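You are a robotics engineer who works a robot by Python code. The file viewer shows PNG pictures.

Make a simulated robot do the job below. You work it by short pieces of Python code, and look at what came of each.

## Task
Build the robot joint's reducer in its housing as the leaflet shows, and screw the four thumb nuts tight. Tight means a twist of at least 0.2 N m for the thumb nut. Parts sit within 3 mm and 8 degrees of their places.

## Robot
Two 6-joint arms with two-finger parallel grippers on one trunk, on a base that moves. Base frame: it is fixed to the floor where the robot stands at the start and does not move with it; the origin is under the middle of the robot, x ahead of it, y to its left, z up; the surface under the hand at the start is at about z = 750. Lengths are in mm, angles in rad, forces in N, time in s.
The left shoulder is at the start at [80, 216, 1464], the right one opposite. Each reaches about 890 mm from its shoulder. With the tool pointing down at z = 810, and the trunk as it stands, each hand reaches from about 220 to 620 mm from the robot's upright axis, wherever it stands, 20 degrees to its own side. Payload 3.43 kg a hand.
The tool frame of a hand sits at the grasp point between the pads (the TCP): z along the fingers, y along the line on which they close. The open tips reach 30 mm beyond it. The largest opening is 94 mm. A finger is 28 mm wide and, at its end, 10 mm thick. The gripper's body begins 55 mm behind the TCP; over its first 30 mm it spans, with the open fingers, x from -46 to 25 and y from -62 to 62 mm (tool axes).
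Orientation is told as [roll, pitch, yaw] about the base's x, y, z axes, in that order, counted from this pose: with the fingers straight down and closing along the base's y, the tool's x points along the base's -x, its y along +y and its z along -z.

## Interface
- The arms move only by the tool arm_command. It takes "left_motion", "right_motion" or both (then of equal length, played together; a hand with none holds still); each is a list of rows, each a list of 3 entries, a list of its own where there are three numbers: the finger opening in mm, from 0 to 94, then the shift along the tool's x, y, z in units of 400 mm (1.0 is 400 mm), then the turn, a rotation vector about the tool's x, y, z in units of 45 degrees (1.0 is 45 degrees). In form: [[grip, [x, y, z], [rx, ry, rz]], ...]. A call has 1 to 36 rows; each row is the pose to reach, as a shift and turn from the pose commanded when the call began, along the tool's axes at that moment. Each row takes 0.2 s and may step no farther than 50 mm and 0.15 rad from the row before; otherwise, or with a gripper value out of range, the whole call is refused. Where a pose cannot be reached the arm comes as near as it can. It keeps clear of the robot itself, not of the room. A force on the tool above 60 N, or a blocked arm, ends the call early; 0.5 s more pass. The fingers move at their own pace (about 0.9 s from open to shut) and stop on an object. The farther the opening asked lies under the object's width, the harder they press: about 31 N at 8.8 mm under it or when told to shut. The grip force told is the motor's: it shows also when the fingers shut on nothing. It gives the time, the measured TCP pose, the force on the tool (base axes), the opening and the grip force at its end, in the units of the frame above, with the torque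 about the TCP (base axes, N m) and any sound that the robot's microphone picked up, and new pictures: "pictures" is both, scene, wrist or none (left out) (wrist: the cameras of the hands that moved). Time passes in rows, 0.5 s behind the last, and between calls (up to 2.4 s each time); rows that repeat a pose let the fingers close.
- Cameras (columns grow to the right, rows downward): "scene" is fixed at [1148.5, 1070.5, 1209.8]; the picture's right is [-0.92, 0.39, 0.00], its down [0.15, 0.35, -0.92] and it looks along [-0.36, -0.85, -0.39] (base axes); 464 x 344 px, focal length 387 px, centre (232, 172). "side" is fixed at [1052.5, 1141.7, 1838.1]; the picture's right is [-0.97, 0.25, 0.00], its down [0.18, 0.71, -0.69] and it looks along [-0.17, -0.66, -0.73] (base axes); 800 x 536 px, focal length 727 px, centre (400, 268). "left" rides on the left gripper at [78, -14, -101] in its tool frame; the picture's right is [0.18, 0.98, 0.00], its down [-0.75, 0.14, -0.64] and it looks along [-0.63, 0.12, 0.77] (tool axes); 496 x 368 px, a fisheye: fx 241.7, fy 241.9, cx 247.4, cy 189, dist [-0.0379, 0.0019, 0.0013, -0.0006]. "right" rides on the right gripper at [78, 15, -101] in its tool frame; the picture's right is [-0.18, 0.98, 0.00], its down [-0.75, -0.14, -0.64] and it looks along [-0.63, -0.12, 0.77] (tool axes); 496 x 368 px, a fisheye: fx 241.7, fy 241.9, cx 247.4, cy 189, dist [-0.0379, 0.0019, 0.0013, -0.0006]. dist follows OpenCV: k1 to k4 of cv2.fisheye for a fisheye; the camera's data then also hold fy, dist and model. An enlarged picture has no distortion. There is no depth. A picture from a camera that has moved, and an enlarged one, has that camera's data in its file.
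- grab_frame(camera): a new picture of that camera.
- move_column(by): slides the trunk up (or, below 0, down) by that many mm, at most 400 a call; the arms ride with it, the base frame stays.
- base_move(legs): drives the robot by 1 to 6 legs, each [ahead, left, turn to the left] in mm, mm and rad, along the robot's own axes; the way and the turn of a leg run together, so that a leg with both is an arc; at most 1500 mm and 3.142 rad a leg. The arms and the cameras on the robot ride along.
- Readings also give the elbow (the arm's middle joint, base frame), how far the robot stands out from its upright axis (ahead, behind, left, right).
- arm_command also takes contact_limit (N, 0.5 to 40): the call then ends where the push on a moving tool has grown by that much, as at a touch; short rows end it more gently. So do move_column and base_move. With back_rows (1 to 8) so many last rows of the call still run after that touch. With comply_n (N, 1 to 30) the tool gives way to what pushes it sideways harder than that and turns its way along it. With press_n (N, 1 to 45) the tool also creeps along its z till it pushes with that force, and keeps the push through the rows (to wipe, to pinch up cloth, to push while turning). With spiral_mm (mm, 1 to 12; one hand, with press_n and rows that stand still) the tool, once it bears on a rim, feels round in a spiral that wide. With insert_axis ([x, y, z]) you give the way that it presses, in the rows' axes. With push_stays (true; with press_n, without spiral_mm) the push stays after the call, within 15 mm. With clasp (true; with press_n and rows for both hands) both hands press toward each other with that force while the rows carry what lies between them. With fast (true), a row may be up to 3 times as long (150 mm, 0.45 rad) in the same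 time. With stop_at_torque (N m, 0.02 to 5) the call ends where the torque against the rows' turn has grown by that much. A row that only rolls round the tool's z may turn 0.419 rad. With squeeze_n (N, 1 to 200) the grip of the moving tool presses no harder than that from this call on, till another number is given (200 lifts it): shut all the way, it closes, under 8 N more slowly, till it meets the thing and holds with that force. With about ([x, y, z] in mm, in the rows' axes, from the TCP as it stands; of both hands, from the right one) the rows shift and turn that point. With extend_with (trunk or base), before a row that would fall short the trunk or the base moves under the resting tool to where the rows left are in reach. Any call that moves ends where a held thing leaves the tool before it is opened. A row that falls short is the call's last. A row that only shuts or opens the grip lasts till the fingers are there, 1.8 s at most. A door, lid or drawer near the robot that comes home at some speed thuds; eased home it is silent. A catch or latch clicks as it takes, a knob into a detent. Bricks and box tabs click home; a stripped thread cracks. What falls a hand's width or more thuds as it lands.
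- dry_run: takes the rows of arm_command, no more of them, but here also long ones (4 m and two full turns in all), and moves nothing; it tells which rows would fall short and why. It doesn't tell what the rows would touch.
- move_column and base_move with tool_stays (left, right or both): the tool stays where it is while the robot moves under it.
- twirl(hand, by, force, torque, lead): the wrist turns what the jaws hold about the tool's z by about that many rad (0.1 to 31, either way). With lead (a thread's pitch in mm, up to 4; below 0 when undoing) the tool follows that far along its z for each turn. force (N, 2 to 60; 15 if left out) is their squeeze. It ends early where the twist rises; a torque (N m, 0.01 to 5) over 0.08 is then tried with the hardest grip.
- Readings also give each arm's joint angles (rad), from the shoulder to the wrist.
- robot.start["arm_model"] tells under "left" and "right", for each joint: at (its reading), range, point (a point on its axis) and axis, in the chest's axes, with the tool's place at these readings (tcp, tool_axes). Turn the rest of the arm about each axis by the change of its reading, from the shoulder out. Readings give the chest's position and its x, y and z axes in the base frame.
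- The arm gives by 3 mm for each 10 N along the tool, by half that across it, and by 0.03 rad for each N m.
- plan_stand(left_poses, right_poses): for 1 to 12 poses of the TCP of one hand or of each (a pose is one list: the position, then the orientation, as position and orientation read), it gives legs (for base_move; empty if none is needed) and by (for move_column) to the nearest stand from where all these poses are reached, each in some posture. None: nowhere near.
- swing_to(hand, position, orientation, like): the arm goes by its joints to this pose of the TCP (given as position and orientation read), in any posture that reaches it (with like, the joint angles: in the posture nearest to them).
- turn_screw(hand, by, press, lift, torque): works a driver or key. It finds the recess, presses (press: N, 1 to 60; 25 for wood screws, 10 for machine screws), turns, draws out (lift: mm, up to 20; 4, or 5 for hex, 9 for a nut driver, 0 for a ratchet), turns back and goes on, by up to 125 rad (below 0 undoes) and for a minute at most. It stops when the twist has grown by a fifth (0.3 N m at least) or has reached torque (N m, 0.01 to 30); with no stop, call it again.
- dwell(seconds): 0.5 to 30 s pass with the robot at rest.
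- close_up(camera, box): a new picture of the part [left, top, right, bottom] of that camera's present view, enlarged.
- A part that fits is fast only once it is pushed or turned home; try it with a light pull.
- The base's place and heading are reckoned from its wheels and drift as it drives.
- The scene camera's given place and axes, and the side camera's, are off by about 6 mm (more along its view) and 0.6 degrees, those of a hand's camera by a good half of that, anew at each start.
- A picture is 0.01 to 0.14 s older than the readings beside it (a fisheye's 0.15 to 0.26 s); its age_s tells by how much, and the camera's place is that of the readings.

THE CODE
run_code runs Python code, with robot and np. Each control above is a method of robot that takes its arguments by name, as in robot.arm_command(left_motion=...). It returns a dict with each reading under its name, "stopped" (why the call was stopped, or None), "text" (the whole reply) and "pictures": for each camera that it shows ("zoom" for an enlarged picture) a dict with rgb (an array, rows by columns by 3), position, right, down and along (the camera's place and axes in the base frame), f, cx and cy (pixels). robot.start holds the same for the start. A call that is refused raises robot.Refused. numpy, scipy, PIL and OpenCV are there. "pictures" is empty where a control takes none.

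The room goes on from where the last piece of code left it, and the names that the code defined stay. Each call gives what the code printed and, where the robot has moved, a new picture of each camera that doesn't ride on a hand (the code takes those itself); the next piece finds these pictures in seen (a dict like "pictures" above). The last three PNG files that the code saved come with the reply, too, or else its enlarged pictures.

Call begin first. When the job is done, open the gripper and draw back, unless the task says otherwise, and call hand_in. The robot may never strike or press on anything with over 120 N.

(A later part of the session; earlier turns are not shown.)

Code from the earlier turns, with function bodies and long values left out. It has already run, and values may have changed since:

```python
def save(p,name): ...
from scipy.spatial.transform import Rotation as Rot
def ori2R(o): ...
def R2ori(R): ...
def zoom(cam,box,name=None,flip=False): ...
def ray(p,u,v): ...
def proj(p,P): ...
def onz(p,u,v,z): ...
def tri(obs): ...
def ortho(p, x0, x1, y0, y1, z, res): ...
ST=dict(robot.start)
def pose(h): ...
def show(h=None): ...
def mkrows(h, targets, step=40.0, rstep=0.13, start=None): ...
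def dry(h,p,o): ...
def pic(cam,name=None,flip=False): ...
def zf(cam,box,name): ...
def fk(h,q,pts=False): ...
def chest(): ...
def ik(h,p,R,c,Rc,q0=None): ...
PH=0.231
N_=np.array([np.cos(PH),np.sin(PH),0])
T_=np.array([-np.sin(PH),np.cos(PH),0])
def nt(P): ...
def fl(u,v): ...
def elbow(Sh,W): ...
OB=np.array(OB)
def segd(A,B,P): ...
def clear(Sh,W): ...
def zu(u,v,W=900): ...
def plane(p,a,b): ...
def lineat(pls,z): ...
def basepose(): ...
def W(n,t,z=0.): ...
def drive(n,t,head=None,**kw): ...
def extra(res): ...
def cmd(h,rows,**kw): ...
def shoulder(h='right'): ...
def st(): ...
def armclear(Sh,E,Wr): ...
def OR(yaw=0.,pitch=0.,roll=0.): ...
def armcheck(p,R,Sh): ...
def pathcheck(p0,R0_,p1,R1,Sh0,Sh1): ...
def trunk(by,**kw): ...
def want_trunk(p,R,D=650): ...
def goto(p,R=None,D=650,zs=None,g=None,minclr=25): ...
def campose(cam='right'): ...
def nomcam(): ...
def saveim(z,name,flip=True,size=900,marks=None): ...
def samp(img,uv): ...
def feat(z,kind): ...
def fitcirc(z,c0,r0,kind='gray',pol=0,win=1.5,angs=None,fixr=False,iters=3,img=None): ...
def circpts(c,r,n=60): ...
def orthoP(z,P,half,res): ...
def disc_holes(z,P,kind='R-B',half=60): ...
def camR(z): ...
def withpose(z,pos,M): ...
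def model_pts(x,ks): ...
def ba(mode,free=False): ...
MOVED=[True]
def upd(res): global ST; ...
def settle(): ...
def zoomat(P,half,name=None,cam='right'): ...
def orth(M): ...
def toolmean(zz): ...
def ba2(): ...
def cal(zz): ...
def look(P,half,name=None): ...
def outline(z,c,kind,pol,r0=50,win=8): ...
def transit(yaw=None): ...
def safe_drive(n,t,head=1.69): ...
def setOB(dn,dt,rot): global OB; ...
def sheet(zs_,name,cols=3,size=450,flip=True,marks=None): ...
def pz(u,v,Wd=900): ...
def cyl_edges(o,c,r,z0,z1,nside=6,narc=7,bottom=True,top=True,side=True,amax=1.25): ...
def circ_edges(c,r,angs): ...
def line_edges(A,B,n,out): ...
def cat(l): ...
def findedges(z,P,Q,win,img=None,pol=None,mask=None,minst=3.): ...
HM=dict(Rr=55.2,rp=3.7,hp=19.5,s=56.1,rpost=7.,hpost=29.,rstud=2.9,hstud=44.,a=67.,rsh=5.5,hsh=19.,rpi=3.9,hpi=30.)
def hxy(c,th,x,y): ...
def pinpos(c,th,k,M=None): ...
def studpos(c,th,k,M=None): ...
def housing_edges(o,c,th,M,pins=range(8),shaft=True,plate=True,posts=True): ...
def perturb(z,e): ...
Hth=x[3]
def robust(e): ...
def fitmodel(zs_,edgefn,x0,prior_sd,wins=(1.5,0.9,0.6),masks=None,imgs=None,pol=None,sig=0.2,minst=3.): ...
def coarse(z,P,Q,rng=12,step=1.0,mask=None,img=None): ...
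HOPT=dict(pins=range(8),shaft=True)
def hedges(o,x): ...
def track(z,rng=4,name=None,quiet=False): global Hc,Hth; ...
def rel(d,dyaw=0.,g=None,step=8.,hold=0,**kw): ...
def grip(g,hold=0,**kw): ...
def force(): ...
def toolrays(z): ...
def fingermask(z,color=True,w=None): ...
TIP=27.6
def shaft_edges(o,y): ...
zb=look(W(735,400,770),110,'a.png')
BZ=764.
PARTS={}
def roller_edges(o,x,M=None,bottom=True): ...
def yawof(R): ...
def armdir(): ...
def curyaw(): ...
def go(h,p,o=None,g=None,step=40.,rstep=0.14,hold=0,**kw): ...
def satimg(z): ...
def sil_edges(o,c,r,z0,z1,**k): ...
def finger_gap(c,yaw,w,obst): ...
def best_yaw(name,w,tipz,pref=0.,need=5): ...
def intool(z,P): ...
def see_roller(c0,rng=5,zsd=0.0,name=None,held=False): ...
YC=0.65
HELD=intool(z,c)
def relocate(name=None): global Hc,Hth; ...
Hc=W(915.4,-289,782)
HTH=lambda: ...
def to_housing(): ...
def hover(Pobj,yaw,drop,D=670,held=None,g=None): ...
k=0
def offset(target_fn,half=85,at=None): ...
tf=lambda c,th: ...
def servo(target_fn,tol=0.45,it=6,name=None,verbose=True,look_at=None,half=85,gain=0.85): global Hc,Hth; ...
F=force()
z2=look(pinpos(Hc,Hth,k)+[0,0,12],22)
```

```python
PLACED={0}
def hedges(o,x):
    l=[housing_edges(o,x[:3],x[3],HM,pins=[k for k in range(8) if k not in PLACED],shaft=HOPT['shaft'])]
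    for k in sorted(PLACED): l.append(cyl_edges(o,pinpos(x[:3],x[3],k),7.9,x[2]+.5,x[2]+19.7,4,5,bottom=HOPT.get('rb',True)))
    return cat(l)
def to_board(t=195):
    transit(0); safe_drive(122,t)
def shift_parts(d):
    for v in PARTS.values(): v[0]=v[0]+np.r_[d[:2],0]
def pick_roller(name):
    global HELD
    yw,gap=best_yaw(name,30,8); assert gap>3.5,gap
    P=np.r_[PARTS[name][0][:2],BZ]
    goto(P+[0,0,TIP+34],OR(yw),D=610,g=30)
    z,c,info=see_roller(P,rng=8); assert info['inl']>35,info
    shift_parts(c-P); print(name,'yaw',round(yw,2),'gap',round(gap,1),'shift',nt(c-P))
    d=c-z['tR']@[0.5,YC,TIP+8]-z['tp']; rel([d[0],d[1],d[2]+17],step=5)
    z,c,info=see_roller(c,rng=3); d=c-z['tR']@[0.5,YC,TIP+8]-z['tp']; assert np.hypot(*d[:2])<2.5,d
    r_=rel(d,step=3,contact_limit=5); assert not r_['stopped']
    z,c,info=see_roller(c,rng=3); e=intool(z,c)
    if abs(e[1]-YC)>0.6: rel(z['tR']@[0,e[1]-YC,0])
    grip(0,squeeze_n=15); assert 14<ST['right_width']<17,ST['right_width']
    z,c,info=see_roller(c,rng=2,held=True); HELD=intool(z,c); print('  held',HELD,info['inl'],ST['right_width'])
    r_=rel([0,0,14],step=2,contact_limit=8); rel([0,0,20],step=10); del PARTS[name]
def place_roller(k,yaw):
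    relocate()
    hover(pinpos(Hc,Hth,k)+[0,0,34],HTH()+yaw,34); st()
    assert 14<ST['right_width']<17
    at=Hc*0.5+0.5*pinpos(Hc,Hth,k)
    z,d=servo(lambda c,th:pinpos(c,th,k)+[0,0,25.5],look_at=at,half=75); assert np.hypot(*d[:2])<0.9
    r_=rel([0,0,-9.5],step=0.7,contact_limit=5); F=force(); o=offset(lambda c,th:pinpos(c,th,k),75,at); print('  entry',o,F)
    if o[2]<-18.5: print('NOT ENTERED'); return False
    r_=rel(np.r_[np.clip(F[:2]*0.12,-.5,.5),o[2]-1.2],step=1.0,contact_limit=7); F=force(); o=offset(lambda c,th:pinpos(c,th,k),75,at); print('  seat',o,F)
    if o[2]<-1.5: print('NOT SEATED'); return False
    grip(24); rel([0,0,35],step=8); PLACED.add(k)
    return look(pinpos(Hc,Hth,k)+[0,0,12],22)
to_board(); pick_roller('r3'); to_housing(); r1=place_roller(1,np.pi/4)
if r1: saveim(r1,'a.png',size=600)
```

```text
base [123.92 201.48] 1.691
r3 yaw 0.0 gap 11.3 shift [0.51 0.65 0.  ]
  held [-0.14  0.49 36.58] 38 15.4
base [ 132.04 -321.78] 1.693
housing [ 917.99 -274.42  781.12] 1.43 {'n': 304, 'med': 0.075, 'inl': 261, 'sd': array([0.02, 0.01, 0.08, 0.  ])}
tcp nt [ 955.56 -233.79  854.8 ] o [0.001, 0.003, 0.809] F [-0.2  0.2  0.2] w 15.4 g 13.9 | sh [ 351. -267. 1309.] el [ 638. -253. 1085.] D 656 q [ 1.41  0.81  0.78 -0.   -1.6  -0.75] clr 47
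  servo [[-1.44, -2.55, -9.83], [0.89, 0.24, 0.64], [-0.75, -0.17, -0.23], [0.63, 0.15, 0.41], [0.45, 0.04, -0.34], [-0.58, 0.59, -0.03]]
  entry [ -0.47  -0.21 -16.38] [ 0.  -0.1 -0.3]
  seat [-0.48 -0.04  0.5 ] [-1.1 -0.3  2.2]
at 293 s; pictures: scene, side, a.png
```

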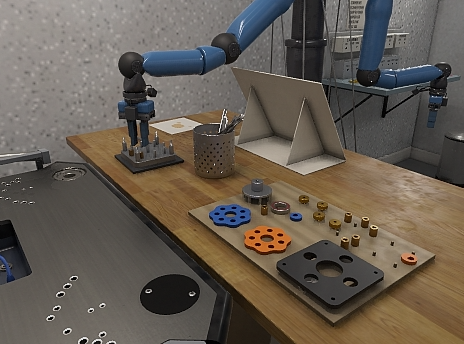

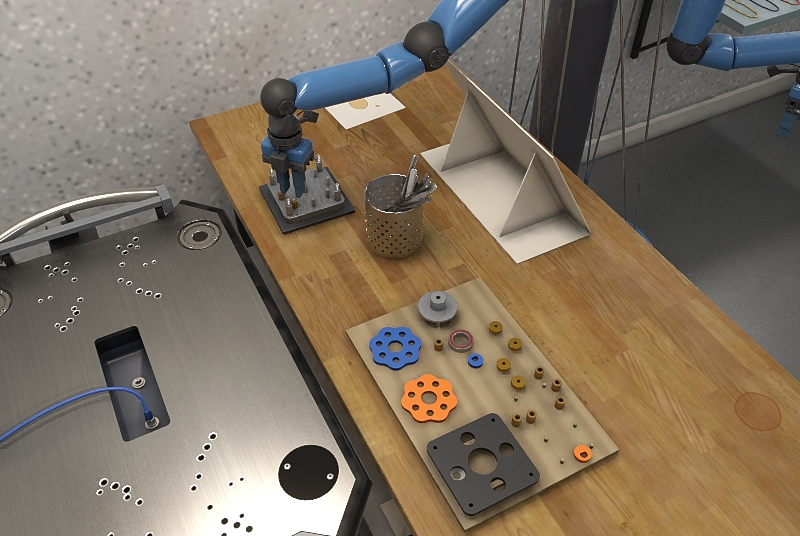

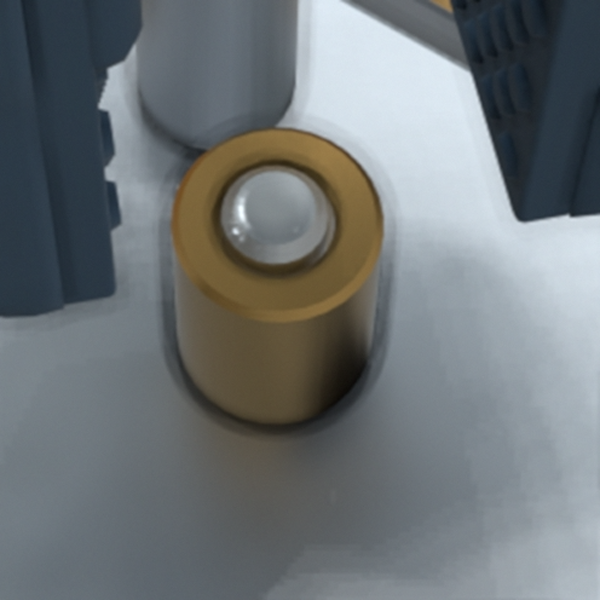

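```python
HT=np.array([912.,-301.,0]); ORG=np.zeros(3); ANCH=[Hc.copy(),Hth]
OB0=np.array([[395+150*s,t,750+268*s] for t in np.linspace(-380,75,26) for s in np.linspace(0,1,10)]+[[n,t,950 if n<790 else 880] for n in np.linspace(690,840,5) for t in np.linspace(-170,-10,5)])
def anchor():
    global PH,N_,T_,ORG,OB
    c0,th0=ANCH; Rm=Rot.from_rotvec([0,0,Hth-th0]).as_matrix()
    for v in PARTS.values():
        zz=v[0][2]; v[0]=Hc+Rm@(v[0]-c0); v[0][2]=zz
    ANCH[:]=[Hc.copy(),Hth]
    PH=Hth; N_=np.array([np.cos(PH),np.sin(PH),0]); T_=np.array([-np.sin(PH),np.cos(PH),0])
    ORG=nt(Hc)-HT; ORG[2]=0; OB=OB0+ORG
def TP(n,t,z=0.): return W(n+ORG[0],t+ORG[1],z)
def tn(P): return nt(np.array(P))-ORG
def drive(n,t,**kw):
    b,h=basepose(); d=TP(n,t)-b; dh=PH+1.452-h; hm=h+dh/2
    leg=[float(d[0]*np.cos(hm)+d[1]*np.sin(hm)),float(-d[0]*np.sin(hm)+d[1]*np.cos(hm)),float(dh)]
    res=upd(robot.base_move(legs=[leg],**kw)); extra(res); assert not res['stopped']
    b,h=basepose(); print('base',tn(b)[:2],round(h-PH,3))
def safe_drive(n,t):
    d=TP(n,t)-basepose()[0]; p,R=pose('right'); Sh=shoulder()
    Dm,cl,el=pathcheck(p,R,p+d,R,Sh,Sh+d); assert cl>40 and p[2]>1000,(cl,p)
    drive(n,t)
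def relocate(name=None):
    global Hc,Hth
    old=Hc.copy(); z=look(Hc,95); Hc,Hth=track(z,rng=20,name=name,quiet=True); anchor()
    print('housing moved',nt(Hc-old),'base now',tn(basepose()[0])[:2],round(basepose()[1]-PH,3)); assert abs(Hc[2]-782)<3
    return z
def to_housing(): transit(0); safe_drive(129,-325)
def to_board(t=190): transit(0); safe_drive(120,t)
anchor(); print(tn(basepose()[0]),{k:tn(v[0]).round(0).tolist() for k,v in PARTS.items()})
_sr=see_roller
to_board()
P=np.r_[PARTS['r4'][0][:2],BZ]; goto(P+[0,0,TIP+34],OR(0),D=610,g=30); z,c,info=see_roller(P,rng=12,name='b.png'); print(nt(c-P),info); 
```

```text
[ 125.83 -326.35    0.  ] {'r0': [796.0, 403.0, 784.0], 'r1': [770.0, 408.0, 784.0], 'r4': [710.0, 406.0, 784.0], 'r5': [695.0, 373.0, 784.0], 'r6': [708.0, 338.0, 784.0], 'p0': [771.0, 363.0, 772.0], 'p1': [768.0, 497.0, 772.0], 'p2': [712.0, 361.0, 772.0], 'p3': [708.0, 496.0, 772.0], 'n0': [753.0, 339.0, 780.0], 'n1': [756.0, 295.0, 780.0], 'n2': [713.0, 265.0, 780.0], 'co': [730.0, 501.0, 772.0], 'cb': [794.0, 262.0, 772.0], 'r7': [844.0, 198.0, 784.0], 'br': [800.0, 206.0, 774.0]}
base [113.56 187.97] 1.463
[-7.18 14.09  0.  ] {'n': 42, 'med': 0.031, 'inl': 40, 'sd': array([0.05, 0.04, 0.  ])}
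at 306 s; pictures: scene, side, b.png
```

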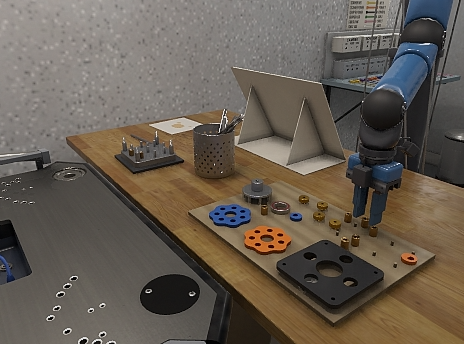

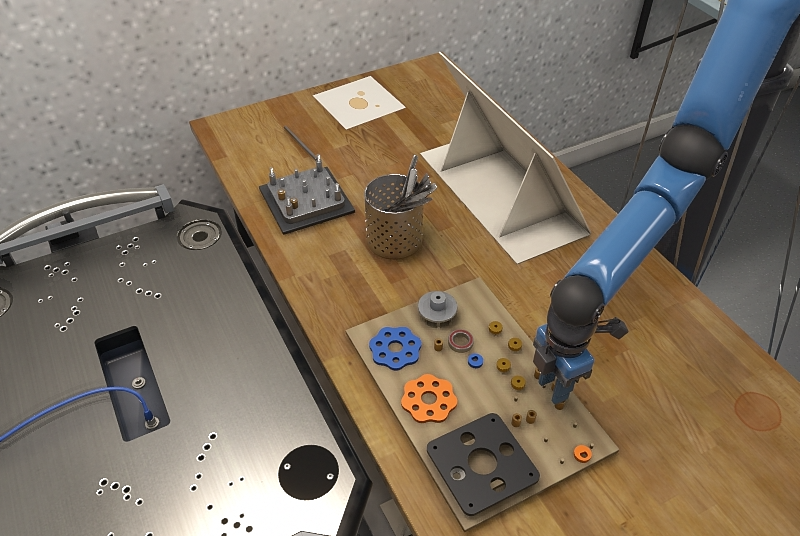

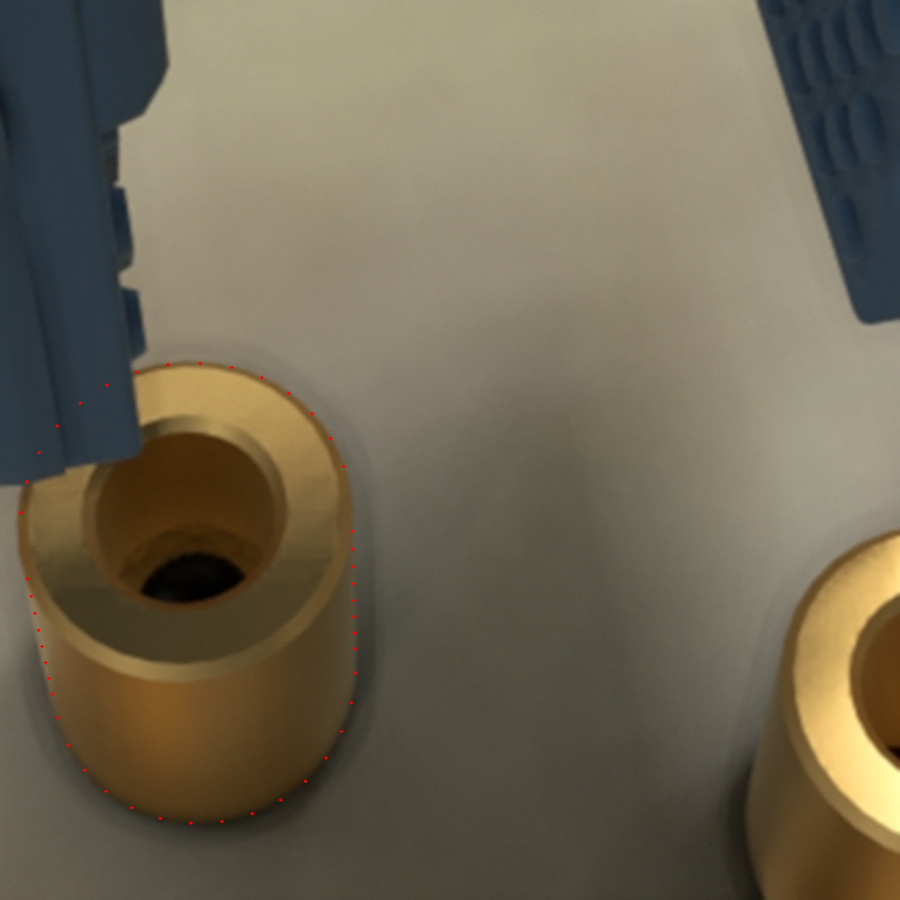

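```python
shift_parts(c-P)
def board_edges(o,x):
    ctr=np.mean([v[0] for v in PARTS.values()],0); Rm=Rot.from_rotvec([0,0,x[2]]).as_matrix(); l=[]
    for k,v in PARTS.items():
        if k[0]=='p': continue
        P=ctr+Rm@(v[0]-ctr)+[x[0],x[1],0]; l.append(circ_edges(P,v[1]-.3,np.linspace(0,2*np.pi,int(np.clip(v[1]*2,16,40)),endpoint=False)))
    return cat(l)
def register_board(name=None):
    ctr=np.mean([v[0] for v in PARTS.values()],0); z=look(ctr,190); m=fingermask(z,color=False)
    d=coarse(z,*board_edges(None,[0,0,0]),rng=22,step=1.0,mask=m)
    x,info=fitmodel(z,board_edges,[d[0],d[1],0],[5,5,0.02],masks=[m],wins=(3,2,1.5),sig=0.6)
    if name: saveim(z,name,marks=[(proj(z,board_edges(None,x)[0]),(255,0,0))])
    Rm=Rot.from_rotvec([0,0,x[2]]).as_matrix()
    for v in PARTS.values(): v[0]=ctr+Rm@(v[0]-ctr)+[x[0],x[1],0]
    print('board shift',x[:2],round(x[2],4),info['n'],info['med'])
def to_board(t=190,name=None):
    transit(0); safe_drive(120,t); register_board(name)
pick_roller('r4'); to_housing(); r1=place_roller(7,-np.pi/4); assert r1
to_board(name='b.png'); pick_roller('r5'); to_housing(); r2=place_roller(2,0); assert r2
sheet([r1,r2],'a.png',2,450)
```

```text
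r4 yaw 0.47 gap 6.4 shift [-1.01  0.25  0.  ]
  held [ 0.87  0.46 35.63] 45 15.1
base [ 128.25 -318.71] 1.467
housing moved [ 3.87 13.78  1.6 ] base now [ 124.27 -325.33] 1.457
tcp nt [ 949.64 -334.44  854.1 ] o [-0.002, 0.001, -0.783] F [-0.2  1.  -0.6] w 15.1 g 14.1 | sh [ 349. -266. 1310.] el [ 632. -302. 1086.] D 655 q [ 1.57  0.81  0.8   0.   -1.61  0.67] clr 50
  servo [[0.93, -0.16, -10.03], [0.37, -0.14, 0.09]]
  entry [ -0.09  -0.32 -15.44] [-0.5 -1.2 -0.3]
  seat [-0.03  0.04  0.09] [-0.5 -0.2  1.8]
base [121.21 190.8 ] 1.454
board shift [ 4.69 -6.24] 0.0164 218 0.319
r5 yaw -0.55 gap 3.9 shift [0.56 0.95 0.  ]
  held [ 0.29  0.37 36.58] 40 15.1
base [ 136.85 -324.82] 1.452
housing moved [9.19 6.77 0.51] base now [ 127.86 -321.64] 1.44
tcp nt [ 916.46 -247.56  853.3 ] o [-0.002, -0.005, 0.001] F [0.3 0.  0.7] w 15.1 g 14.2 | sh [ 355. -272. 1387.] el [ 605. -260. 1123.] D 650 q [ 1.4   0.65  0.84 -0.   -1.49  0.04] clr 61
  servo [[-1.47, 0.11, -8.78], [2.03, 0.26, -0.1], [-0.43, -0.22, 0.26], [0.07, 0.62, -0.08], [-0.56, -0.34, 0.1], [-0.15, 0.49, -0.36]]
  entry [ -0.11   0.2  -16.22] [-0.1  0.2  0.6]
  seat [-0.19  0.38  0.9 ] [1.8 0.9 1. ]
at 389 s; pictures: scene, side, b.png, a.png
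```

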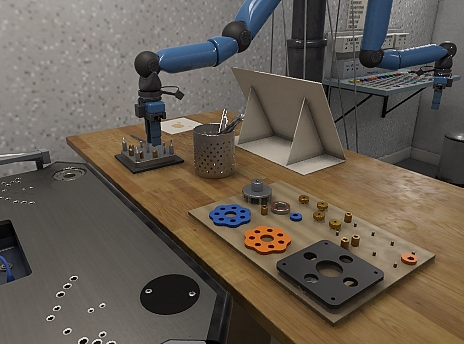

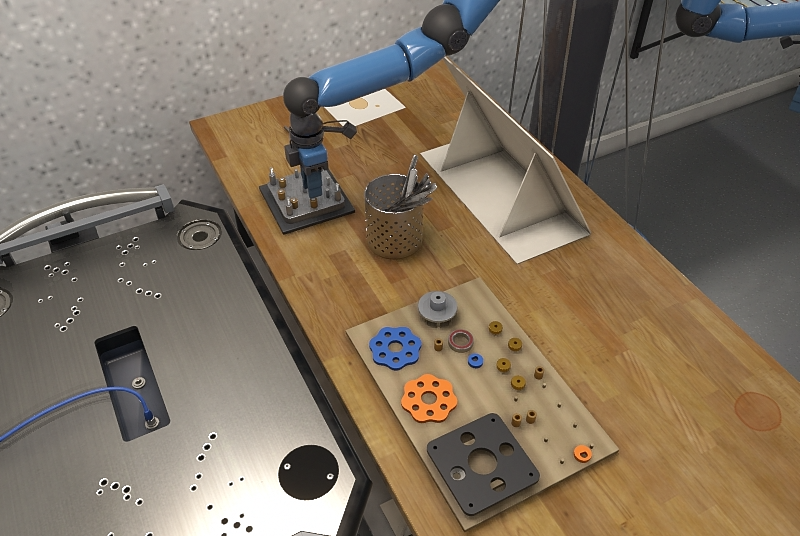

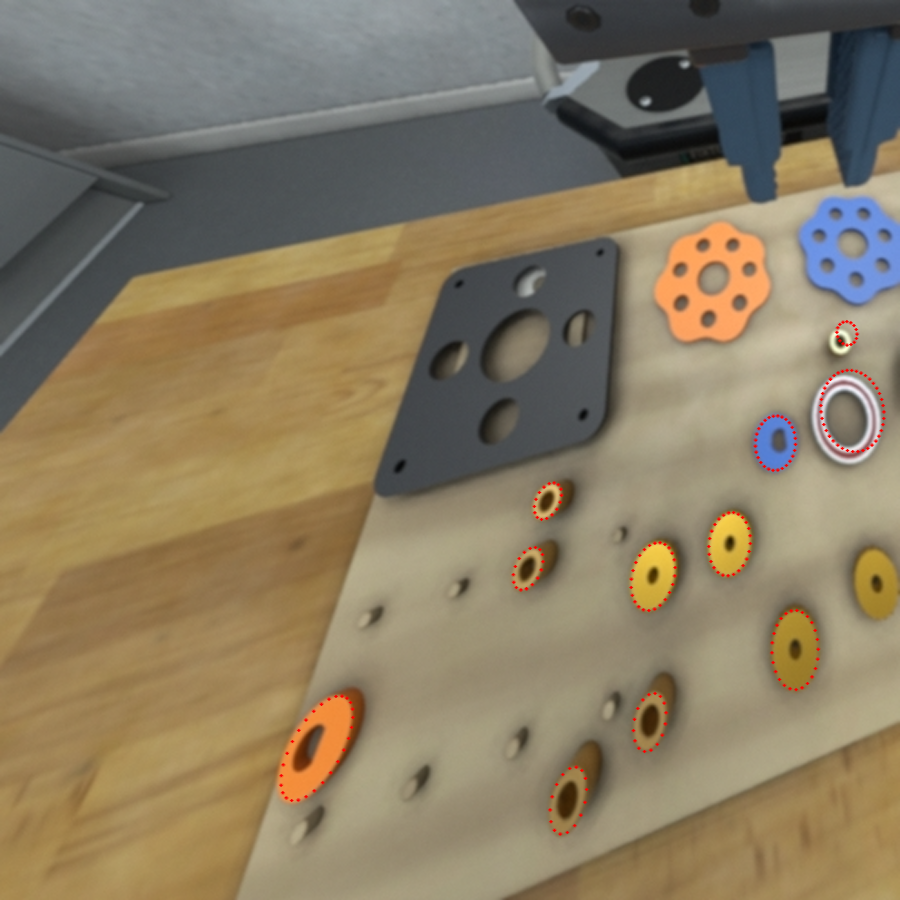

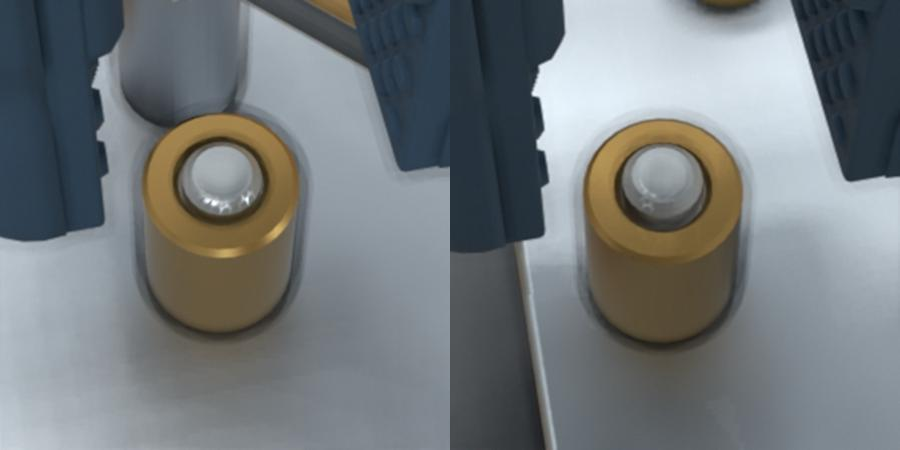

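```python
def register_board(name=None):
    global zreg
    ctr=np.mean([v[0] for v in PARTS.values()],0); z=look(ctr,190); m=fingermask(z,color=False); zreg=z
    d=coarse(z,*board_edges(None,[0,0,0]),rng=22,step=1.0,mask=m)
    x,info=fitmodel(z,board_edges,[d[0],d[1],0],[5,5,0.02],masks=[m],wins=(3,2,1.5),sig=0.6)
    if name: saveim(z,name,marks=[(proj(z,board_edges(None,x)[0]),(255,0,0))])
    Rm=Rot.from_rotvec([0,0,x[2]]).as_matrix()
    for v in PARTS.values(): v[0]=ctr+Rm@(v[0]-ctr)+[x[0],x[1],0]
    print('board shift',x[:2],round(x[2],4),info['n'],info['med'])
to_board()
pw=look(TP(800,220,770),150,'b.png')
pick_roller('r6'); to_housing(); r1=place_roller(6,0); assert r1
to_board(); pick_roller('r1'); to_housing(); r2=place_roller(3,3*np.pi/4); assert r2
sheet([r1,r2],'a.png',2,450)
```

```text
base [115.47 190.15] 1.462
board shift [ 1.44 -4.68] -0.0033 211 0.343
r6 yaw -1.33 gap 5.3 shift [ 0.53 -0.49  0.  ]
  held [ 0.72  0.41 37.22] 43 15.0
base [ 134.01 -339.41] 1.468
housing moved [3.69 0.81 0.03] base now [ 130.25 -333.05] 1.462
tcp nt [ 916.61 -364.11  853.2 ] o [-0.001, -0.003, -0.001] F [-0.5  0.3 -0.5] w 15.0 g 13.8 | sh [ 360. -286. 1385.] el [ 605. -322. 1120.] D 650 q [ 1.6   0.65  0.85  0.   -1.49 -0.14] clr 58
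  servo [[1.85, 0.99, -8.02], [0.13, 0.33, -0.73]]
  entry [  0.26  -0.07 -16.63] [ 2.  -0.9  0.5]
  seat [0.32 0.09 0.15] [-0.1  0.5  3.4]
base [121.77 199.08] 1.453
board shift [0.44 6.02] 0.001 190 0.25
r1 yaw -0.16 gap 4.3 shift [-0.56  0.11  0.  ]
  held [ 1.27  0.42 34.59] 46 15.1
base [ 135.79 -334.78] 1.46
housing moved [5.42 9.54 0.53] base now [ 129.93 -335.8 ] 1.451
tcp nt [ 882.54 -268.23  850.8 ] o [0.004, 0.003, 2.355] F [-0.2 -0.6  1.1] w 15.1 g 13.5 | sh [ 362. -291. 1447.] el [ 579. -284. 1156.] D 652 q [ 1.41  0.53  0.85 -0.   -1.38 -2.31] clr 81
  servo [[-1.1, -1.29, -8.16], [-0.34, -0.08, -0.18]]
  entry [ -0.05  -0.17 -16.13] [ 0.7 -0.8 -1. ]
  seat [-0.18  0.17  0.26] [-0.5  0.3  3. ]
at 477 s; pictures: scene, side, b.png, a.png
```

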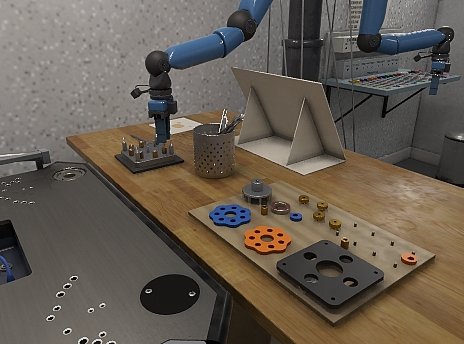

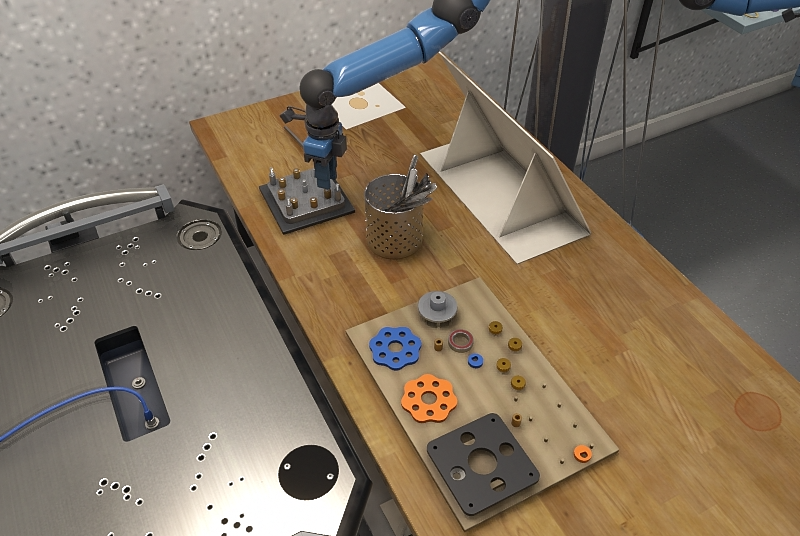

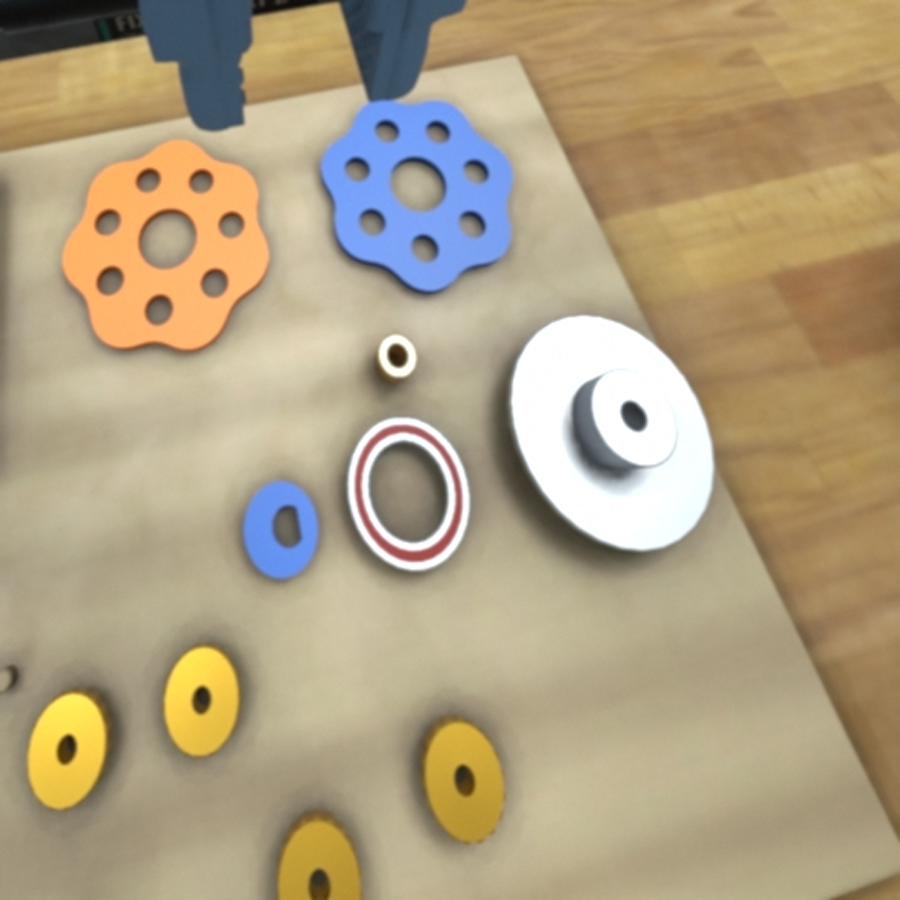

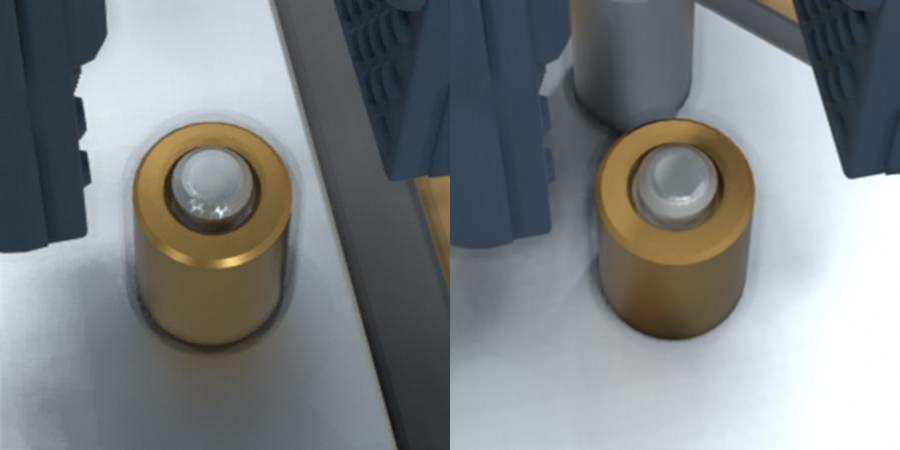

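```python
def rigid2(A,B):
    A=np.array(A)[:,:2];B=np.array(B)[:,:2]; a,b=A.mean(0),B.mean(0); Hm=(A-a).T@(B-b); th=np.arctan2(Hm[0,1]-Hm[1,0],Hm[0,0]+Hm[1,1])
    Rm=np.array([[np.cos(th),-np.sin(th)],[np.sin(th),np.cos(th)]]); print('rigid resid',np.linalg.norm((A-a)@Rm.T+b-B,axis=1))
    return lambda P: np.r_[Rm@(P[:2]-a)+b,P[2]]
A=[onz(pw,*pz(66,750),780),onz(pw,*pz(202,699),780),onz(pw,*pz(319,884),780),onz(pw,*pz(281,529),772)]
f_=rigid2(A,[PARTS[k][0] for k in('n0','n1','n2','cb')])
PARTS['n3']=[f_(onz(pw,*pz(464,780),780)),12.5,17]; PARTS['r7']=[f_(onz(pw,*pz(397,356),784)),8,20]; PARTS['br']=[f_(onz(pw,*pz(407,490),774)),22.5,10]
PARTS['do']=[f_(onz(pw,*pz(167,238),772)),14.5,8]; PARTS['db']=[f_(onz(pw,*pz(418,184),772)),14.5,8]
PARTS['pdo']=[PARTS['do'][0].copy(),50,8]; PARTS['pdb']=[PARTS['db'][0].copy(),50,8]
PARTS['hub']=[f_(onz(pw,*pz(633,415),812)),15,48]; PARTS['phub']=[PARTS['hub'][0].copy(),39,26]
f2=rigid2([onz(zb,*pz(*a),780) for a in [(596,346),(717,306),(871,427)]]+[onz(zb,*pz(60,572),772)],[PARTS[k][0] for k in('n0','n1','n2','co')])
e0,e1=f2(onz(zb,*pz(420,188),780)),f2(onz(zb,*pz(100,260),780))
for i,s in enumerate(np.linspace(0,1,12)): PARTS['pc%d'%i]=[e0+(e1-e0)*s+N_*5,5,16]
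print({k:tn(v[0]).round(0).tolist() for k,v in PARTS.items() if k[0]!='p'})
to_board(name='b.png'); pick_roller('r0'); to_housing(); r1=place_roller(5,-3*np.pi/4); assert r1
to_board(); pick_roller('r7'); to_housing(); r2=place_roller(4,np.pi/2); assert r2
sheet([r1,r2],'a.png',2,450)
```

```text
rigid resid [0.51 0.2  0.08 0.24]
rigid resid [0. 0. 0. 0.]
{'r0': [793.0, 412.0, 784.0], 'n0': [750.0, 347.0, 780.0], 'n1': [754.0, 304.0, 780.0], 'n2': [711.0, 273.0, 780.0], 'co': [726.0, 509.0, 772.0], 'cb': [793.0, 271.0, 772.0], 'r7': [839.0, 214.0, 784.0], 'br': [796.0, 220.0, 774.0], 'n3': [724.0, 223.0, 780.0], 'do': [907.0, 308.0, 772.0], 'db': [912.0, 181.0, 772.0], 'hub': [803.0, 138.0, 812.0]}
base [124.25 199.44] 1.449
board shift [1.86 0.19] -0.0029 278 0.278
r0 yaw 0.0 gap 10.6 shift [-0.84  1.96  0.  ]
  held [-0.55  0.54 34.65] 39 15.0
base [ 125.01 -343.08] 1.462
housing moved [ 1.93  4.73 -0.42] base now [ 123.43 -342.7 ] 1.458
tcp nt [ 880.75 -347.62  850.6 ] o [-0.001, -0.004, -2.353] F [ 0.2 -0.7 -0.6] w 15.0 g 14.0 | sh [ 356. -296. 1436.] el [ 577. -318. 1149.] D 650 q [ 1.55  0.56  0.84 -0.   -1.4   2.25] clr 74
  servo [[0.02, -0.9, -9.01], [-0.19, 0.25, -0.33]]
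  entry [ -0.23  -0.09 -16.32] [-0.1  3.  -0.8]
  seat [-0.17 -0.14 -0.64] [-0.2 -1.   5.9]
base [120.29 202.05] 1.456
board shift [-3.02  1.02] 0.0044 262 0.305
r7 yaw 0.0 gap 6.8 shift [-0.16  0.01  0.  ]
  held [ 0.54  0.25 35.14] 48 15.1
base [ 120.28 -344.77] 1.448
housing moved [-0.71  8.84  0.97] base now [ 124.68 -339.87] 1.438
tcp nt [ 862.66 -310.88  852.  ] o [0.003, -0.001, 1.568] F [-0.3 -0.5 -0.8] w 15.1 g 14.3 | sh [ 353. -300. 1460.] el [ 561. -305. 1157.] D 650 q [ 1.46  0.5   0.85  0.   -1.36 -1.59] clr 77
  servo [[-0.99, 2.48, -8.23], [0.57, 0.01, -0.02], [-0.42, 0.46, -0.32], [-0.2, -0.96, 0.12], [0.27, -0.19, 0.54]]
  entry [ -0.16   0.34 -15.73] [ 0.6  0.2 -1. ]
  seat [0.11 0.31 0.03] [ 0.6 -0.5  1.8]
at 576 s; pictures: scene, side, b.png, a.png
```

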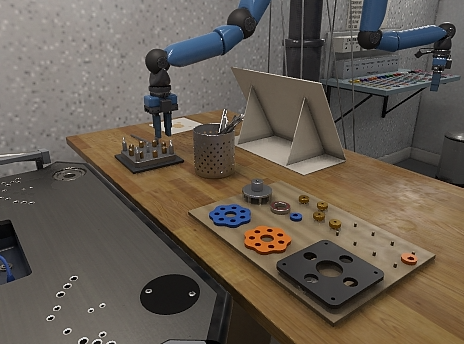

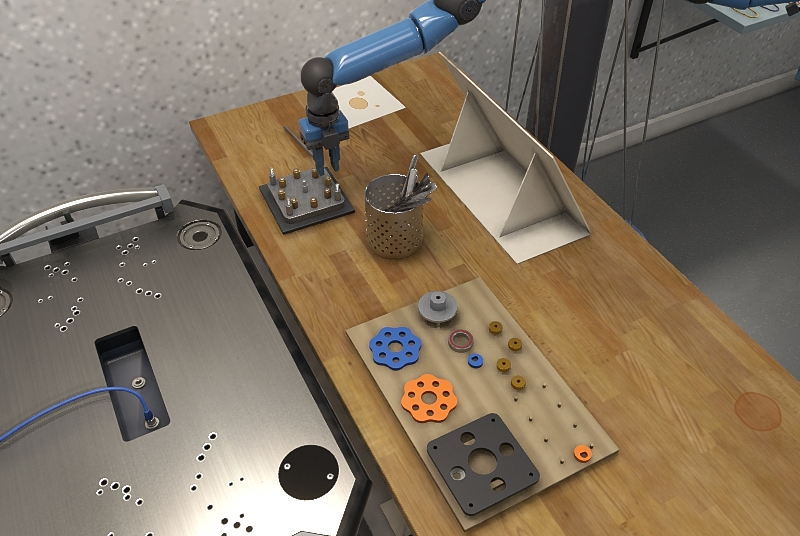

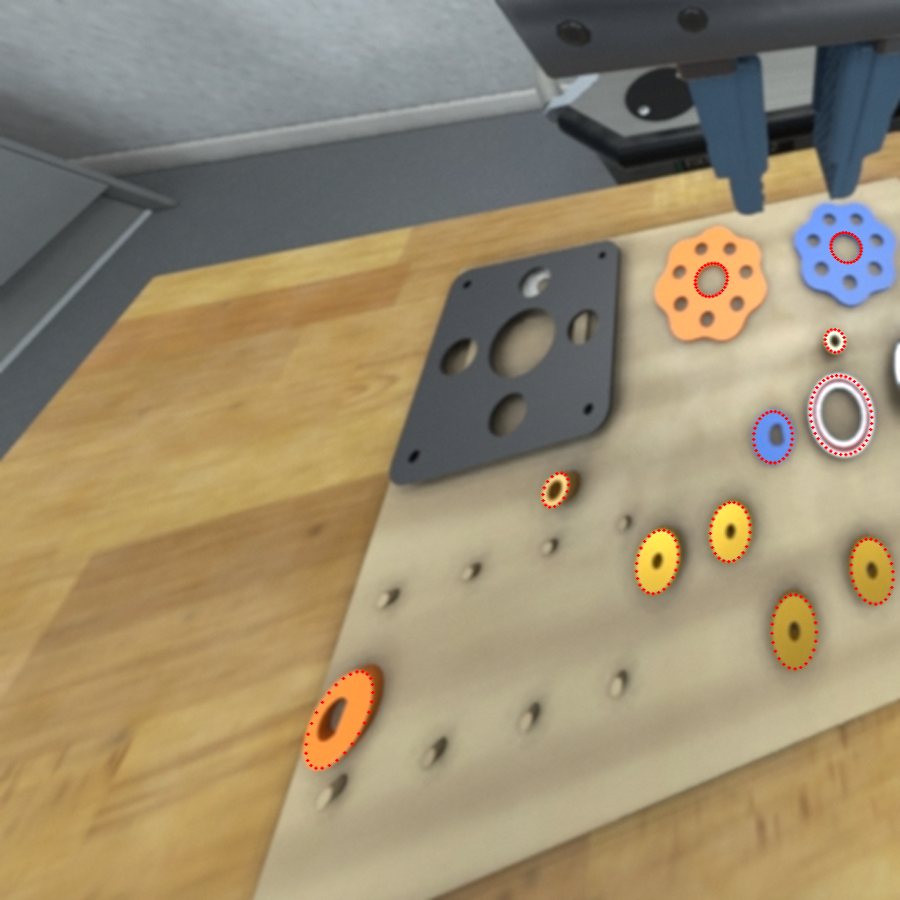

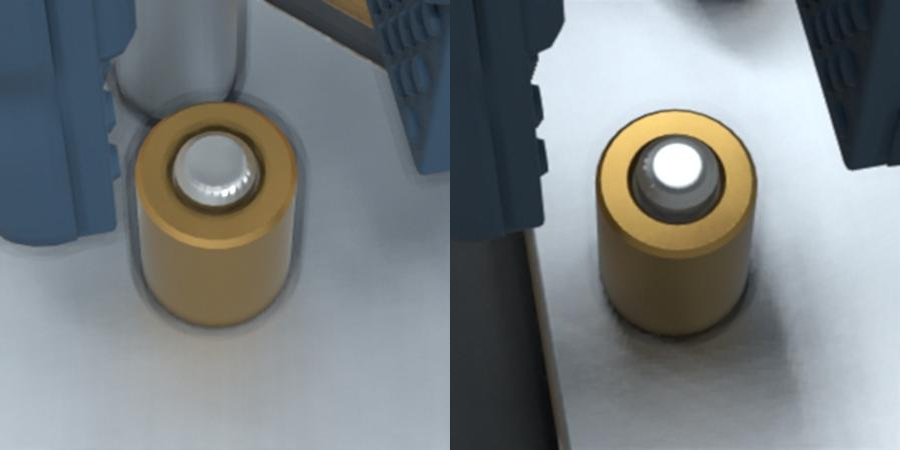

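```python
goto(Hc+[0,0,120],OR(0),D=655); zall=look(Hc,85,'b.png')
to_board(t=230)
P=PARTS['co'][0]; goto(P+[0,0,60],OR(0),D=610,g=44); st()
zc1=look(P,22,'a.png')
```

```text
base [120.97 231.18] 1.444
board shift [ 0.87 -2.92] -0.0029 243 0.402
tcp nt [728.7  497.46 830.6 ] o [0.002, -0.003, 0.001] F [-0.6 -0.3 -0.2] w 43.9 g 0.2 | sh [ 349.  273. 1460.] el [ 460.  340. 1120.] D 611 q [ 0.91  0.26  1.16 -0.   -1.42  0.53] clr 249
at 592 s; pictures: scene, side, b.png, a.png
```

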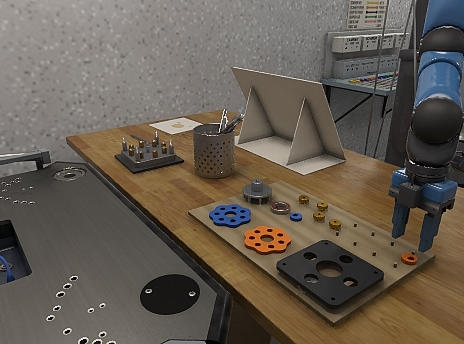

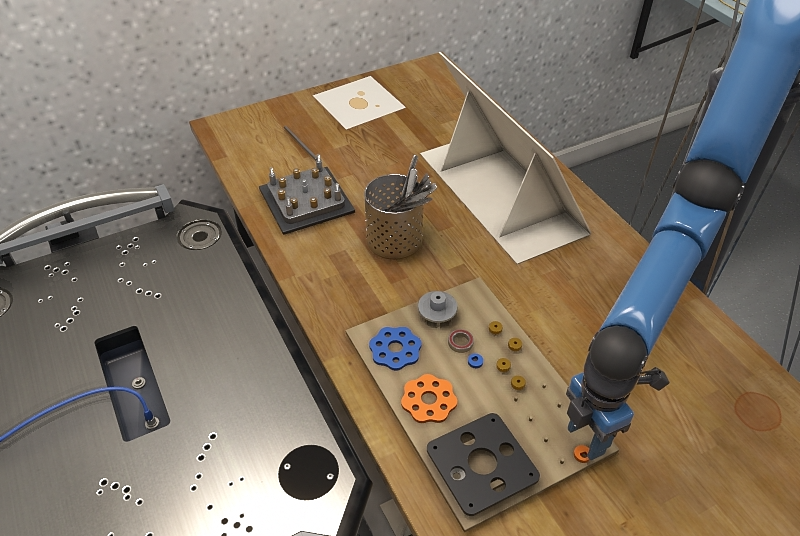

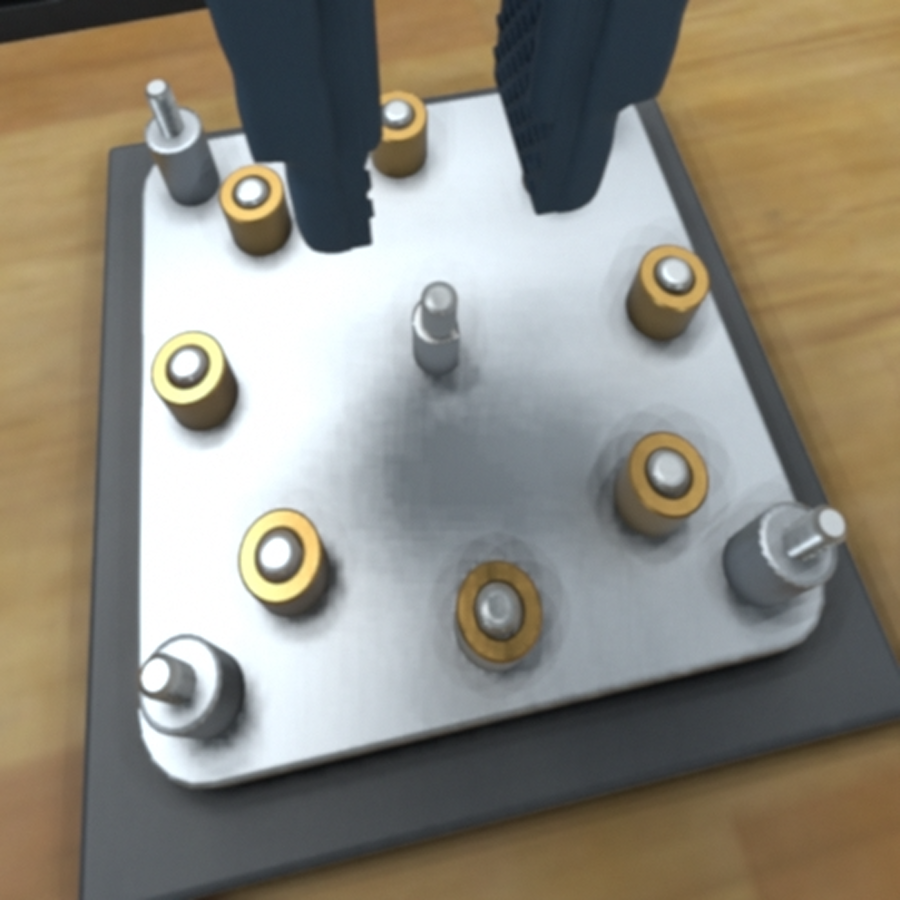

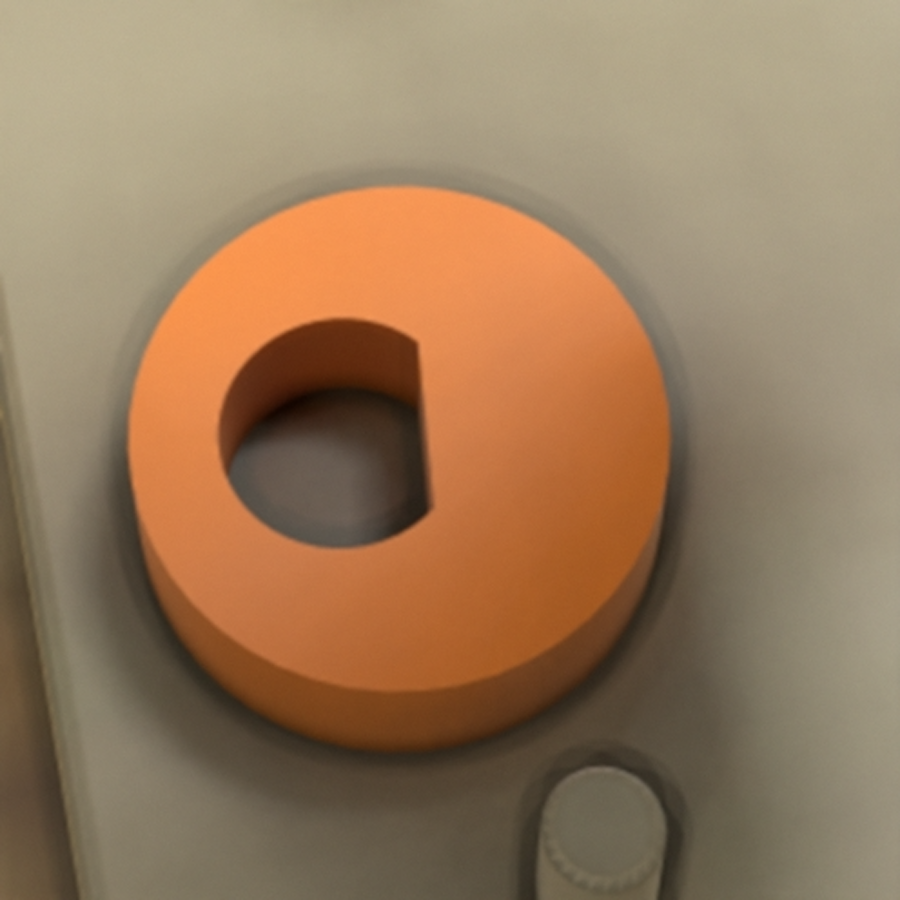

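```python
CM=dict(R=14.,r=6.35,e=3.,f=4.35,h=8.)
def cam_edges(o,x,M,sgn=1,R3=None):
    """x: outer centre of the bottom face (3) and the direction of the flat; sgn=+1 thick side at the flat"""
    c=np.array(x[:3]); a=x[3]; u=np.array([np.cos(a),np.sin(a),0]); v=np.array([-u[1],u[0],0]); top=c+[0,0,M['h']]; hc=top-sgn*M['e']*u
    l=[circ_edges(top,M['R'],np.linspace(0,2*np.pi,60,endpoint=False)),circ_edges(hc,M['r'],a+np.linspace(0.95,2*np.pi-0.95,30)),line_edges(hc+u*M['f']-v*3.9,hc+u*M['f']+v*3.9,16,u),
       cyl_edges(o,c,M['R'],c[2],top[2],narc=15,top=False,side=False,amax=1.0)]
    return cat(l)
c0=np.r_[P[:2],BZ]; x0=np.r_[c0,PH-np.pi/2]
x0[:3]+=coarse(zc1,*cam_edges(zc1['position'],x0,CM),rng=5,step=.4)
best=None
for da in (-0.4,-0.2,0,0.2,0.4):
    y,info=fitmodel(zc1,lambda o,y:cam_edges(o,y,dict(R=y[4],r=y[5],e=y[6],f=y[7],h=8.)),np.r_[x0[:3],x0[3]+da,14,6.35,3,4.35],[2,2,0,.3,1,1,1,1],wins=(1.2,.7,.4),minst=1.5,sig=.1)
    if best is None or info['inl']>best[1]['inl']: best=(y,info)
y,info=best; print(tn(y[:3]),np.degrees(y[3]-PH),y[4:],info)
saveim(zc1,'a.png',marks=[(proj(zc1,cam_edges(zc1['position'],y,dict(R=y[4],r=y[5],e=y[6],f=y[7],h=8.))[0]),(0,255,0))])
PARTS['co'][0]=y[:3]+[0,0,8]; PARTS['p3'][0]=onz(zc1,*pz(603,822),772); print(nt(PARTS['p3'][0]-y[:3]))
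for w in (34,38): print(w,[(round(yy,1),round(finger_gap(y[:3],yy,w,[(PARTS[k][0],2.6) for k in('p1','p3')]),1)) for yy in np.arange(-1.5,1.6,0.3)])
```

```text
[724.38 511.21 764.  ] -95.79696909084834 [13.99  6.36  2.99  4.33] {'n': 121, 'med': 0.011, 'inl': 120, 'sd': array([0.01, 0.02, 0.  , 0.01, 0.01, 0.02, 0.03, 0.04])}
[-21.87  -5.81   8.  ]
34 [(np.float64(-1.5), np.float64(-2.6)), (np.float64(-1.2), np.float64(-2.6)), (np.float64(-0.9), np.float64(-2.6)), (np.float64(-0.6), np.float64(-1.8)), (np.float64(-0.3), np.float64(2.6)), (np.float64(0.0), np.float64(5.3)), (np.float64(0.3), np.float64(6.0)), (np.float64(0.6), np.float64(4.7)), (np.float64(0.9), np.float64(1.5)), (np.float64(1.2), np.float64(-2.6)), (np.float64(1.5), np.float64(-2.6))]
38 [(np.float64(-1.5), np.float64(-2.6)), (np.float64(-1.2), np.float64(-2.6)), (np.float64(-0.9), np.float64(-2.6)), (np.float64(-0.6), np.float64(-1.8)), (np.float64(-0.3), np.float64(2.6)), (np.float64(0.0), np.float64(5.3)), (np.float64(0.3), np.float64(6.0)), (np.float64(0.6), np.float64(4.7)), (np.float64(0.9), np.float64(1.5)), (np.float64(1.2), np.float64(-2.6)), (np.float64(1.5), np.float64(-2.6))]
at 592 s; pictures: a.png
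```

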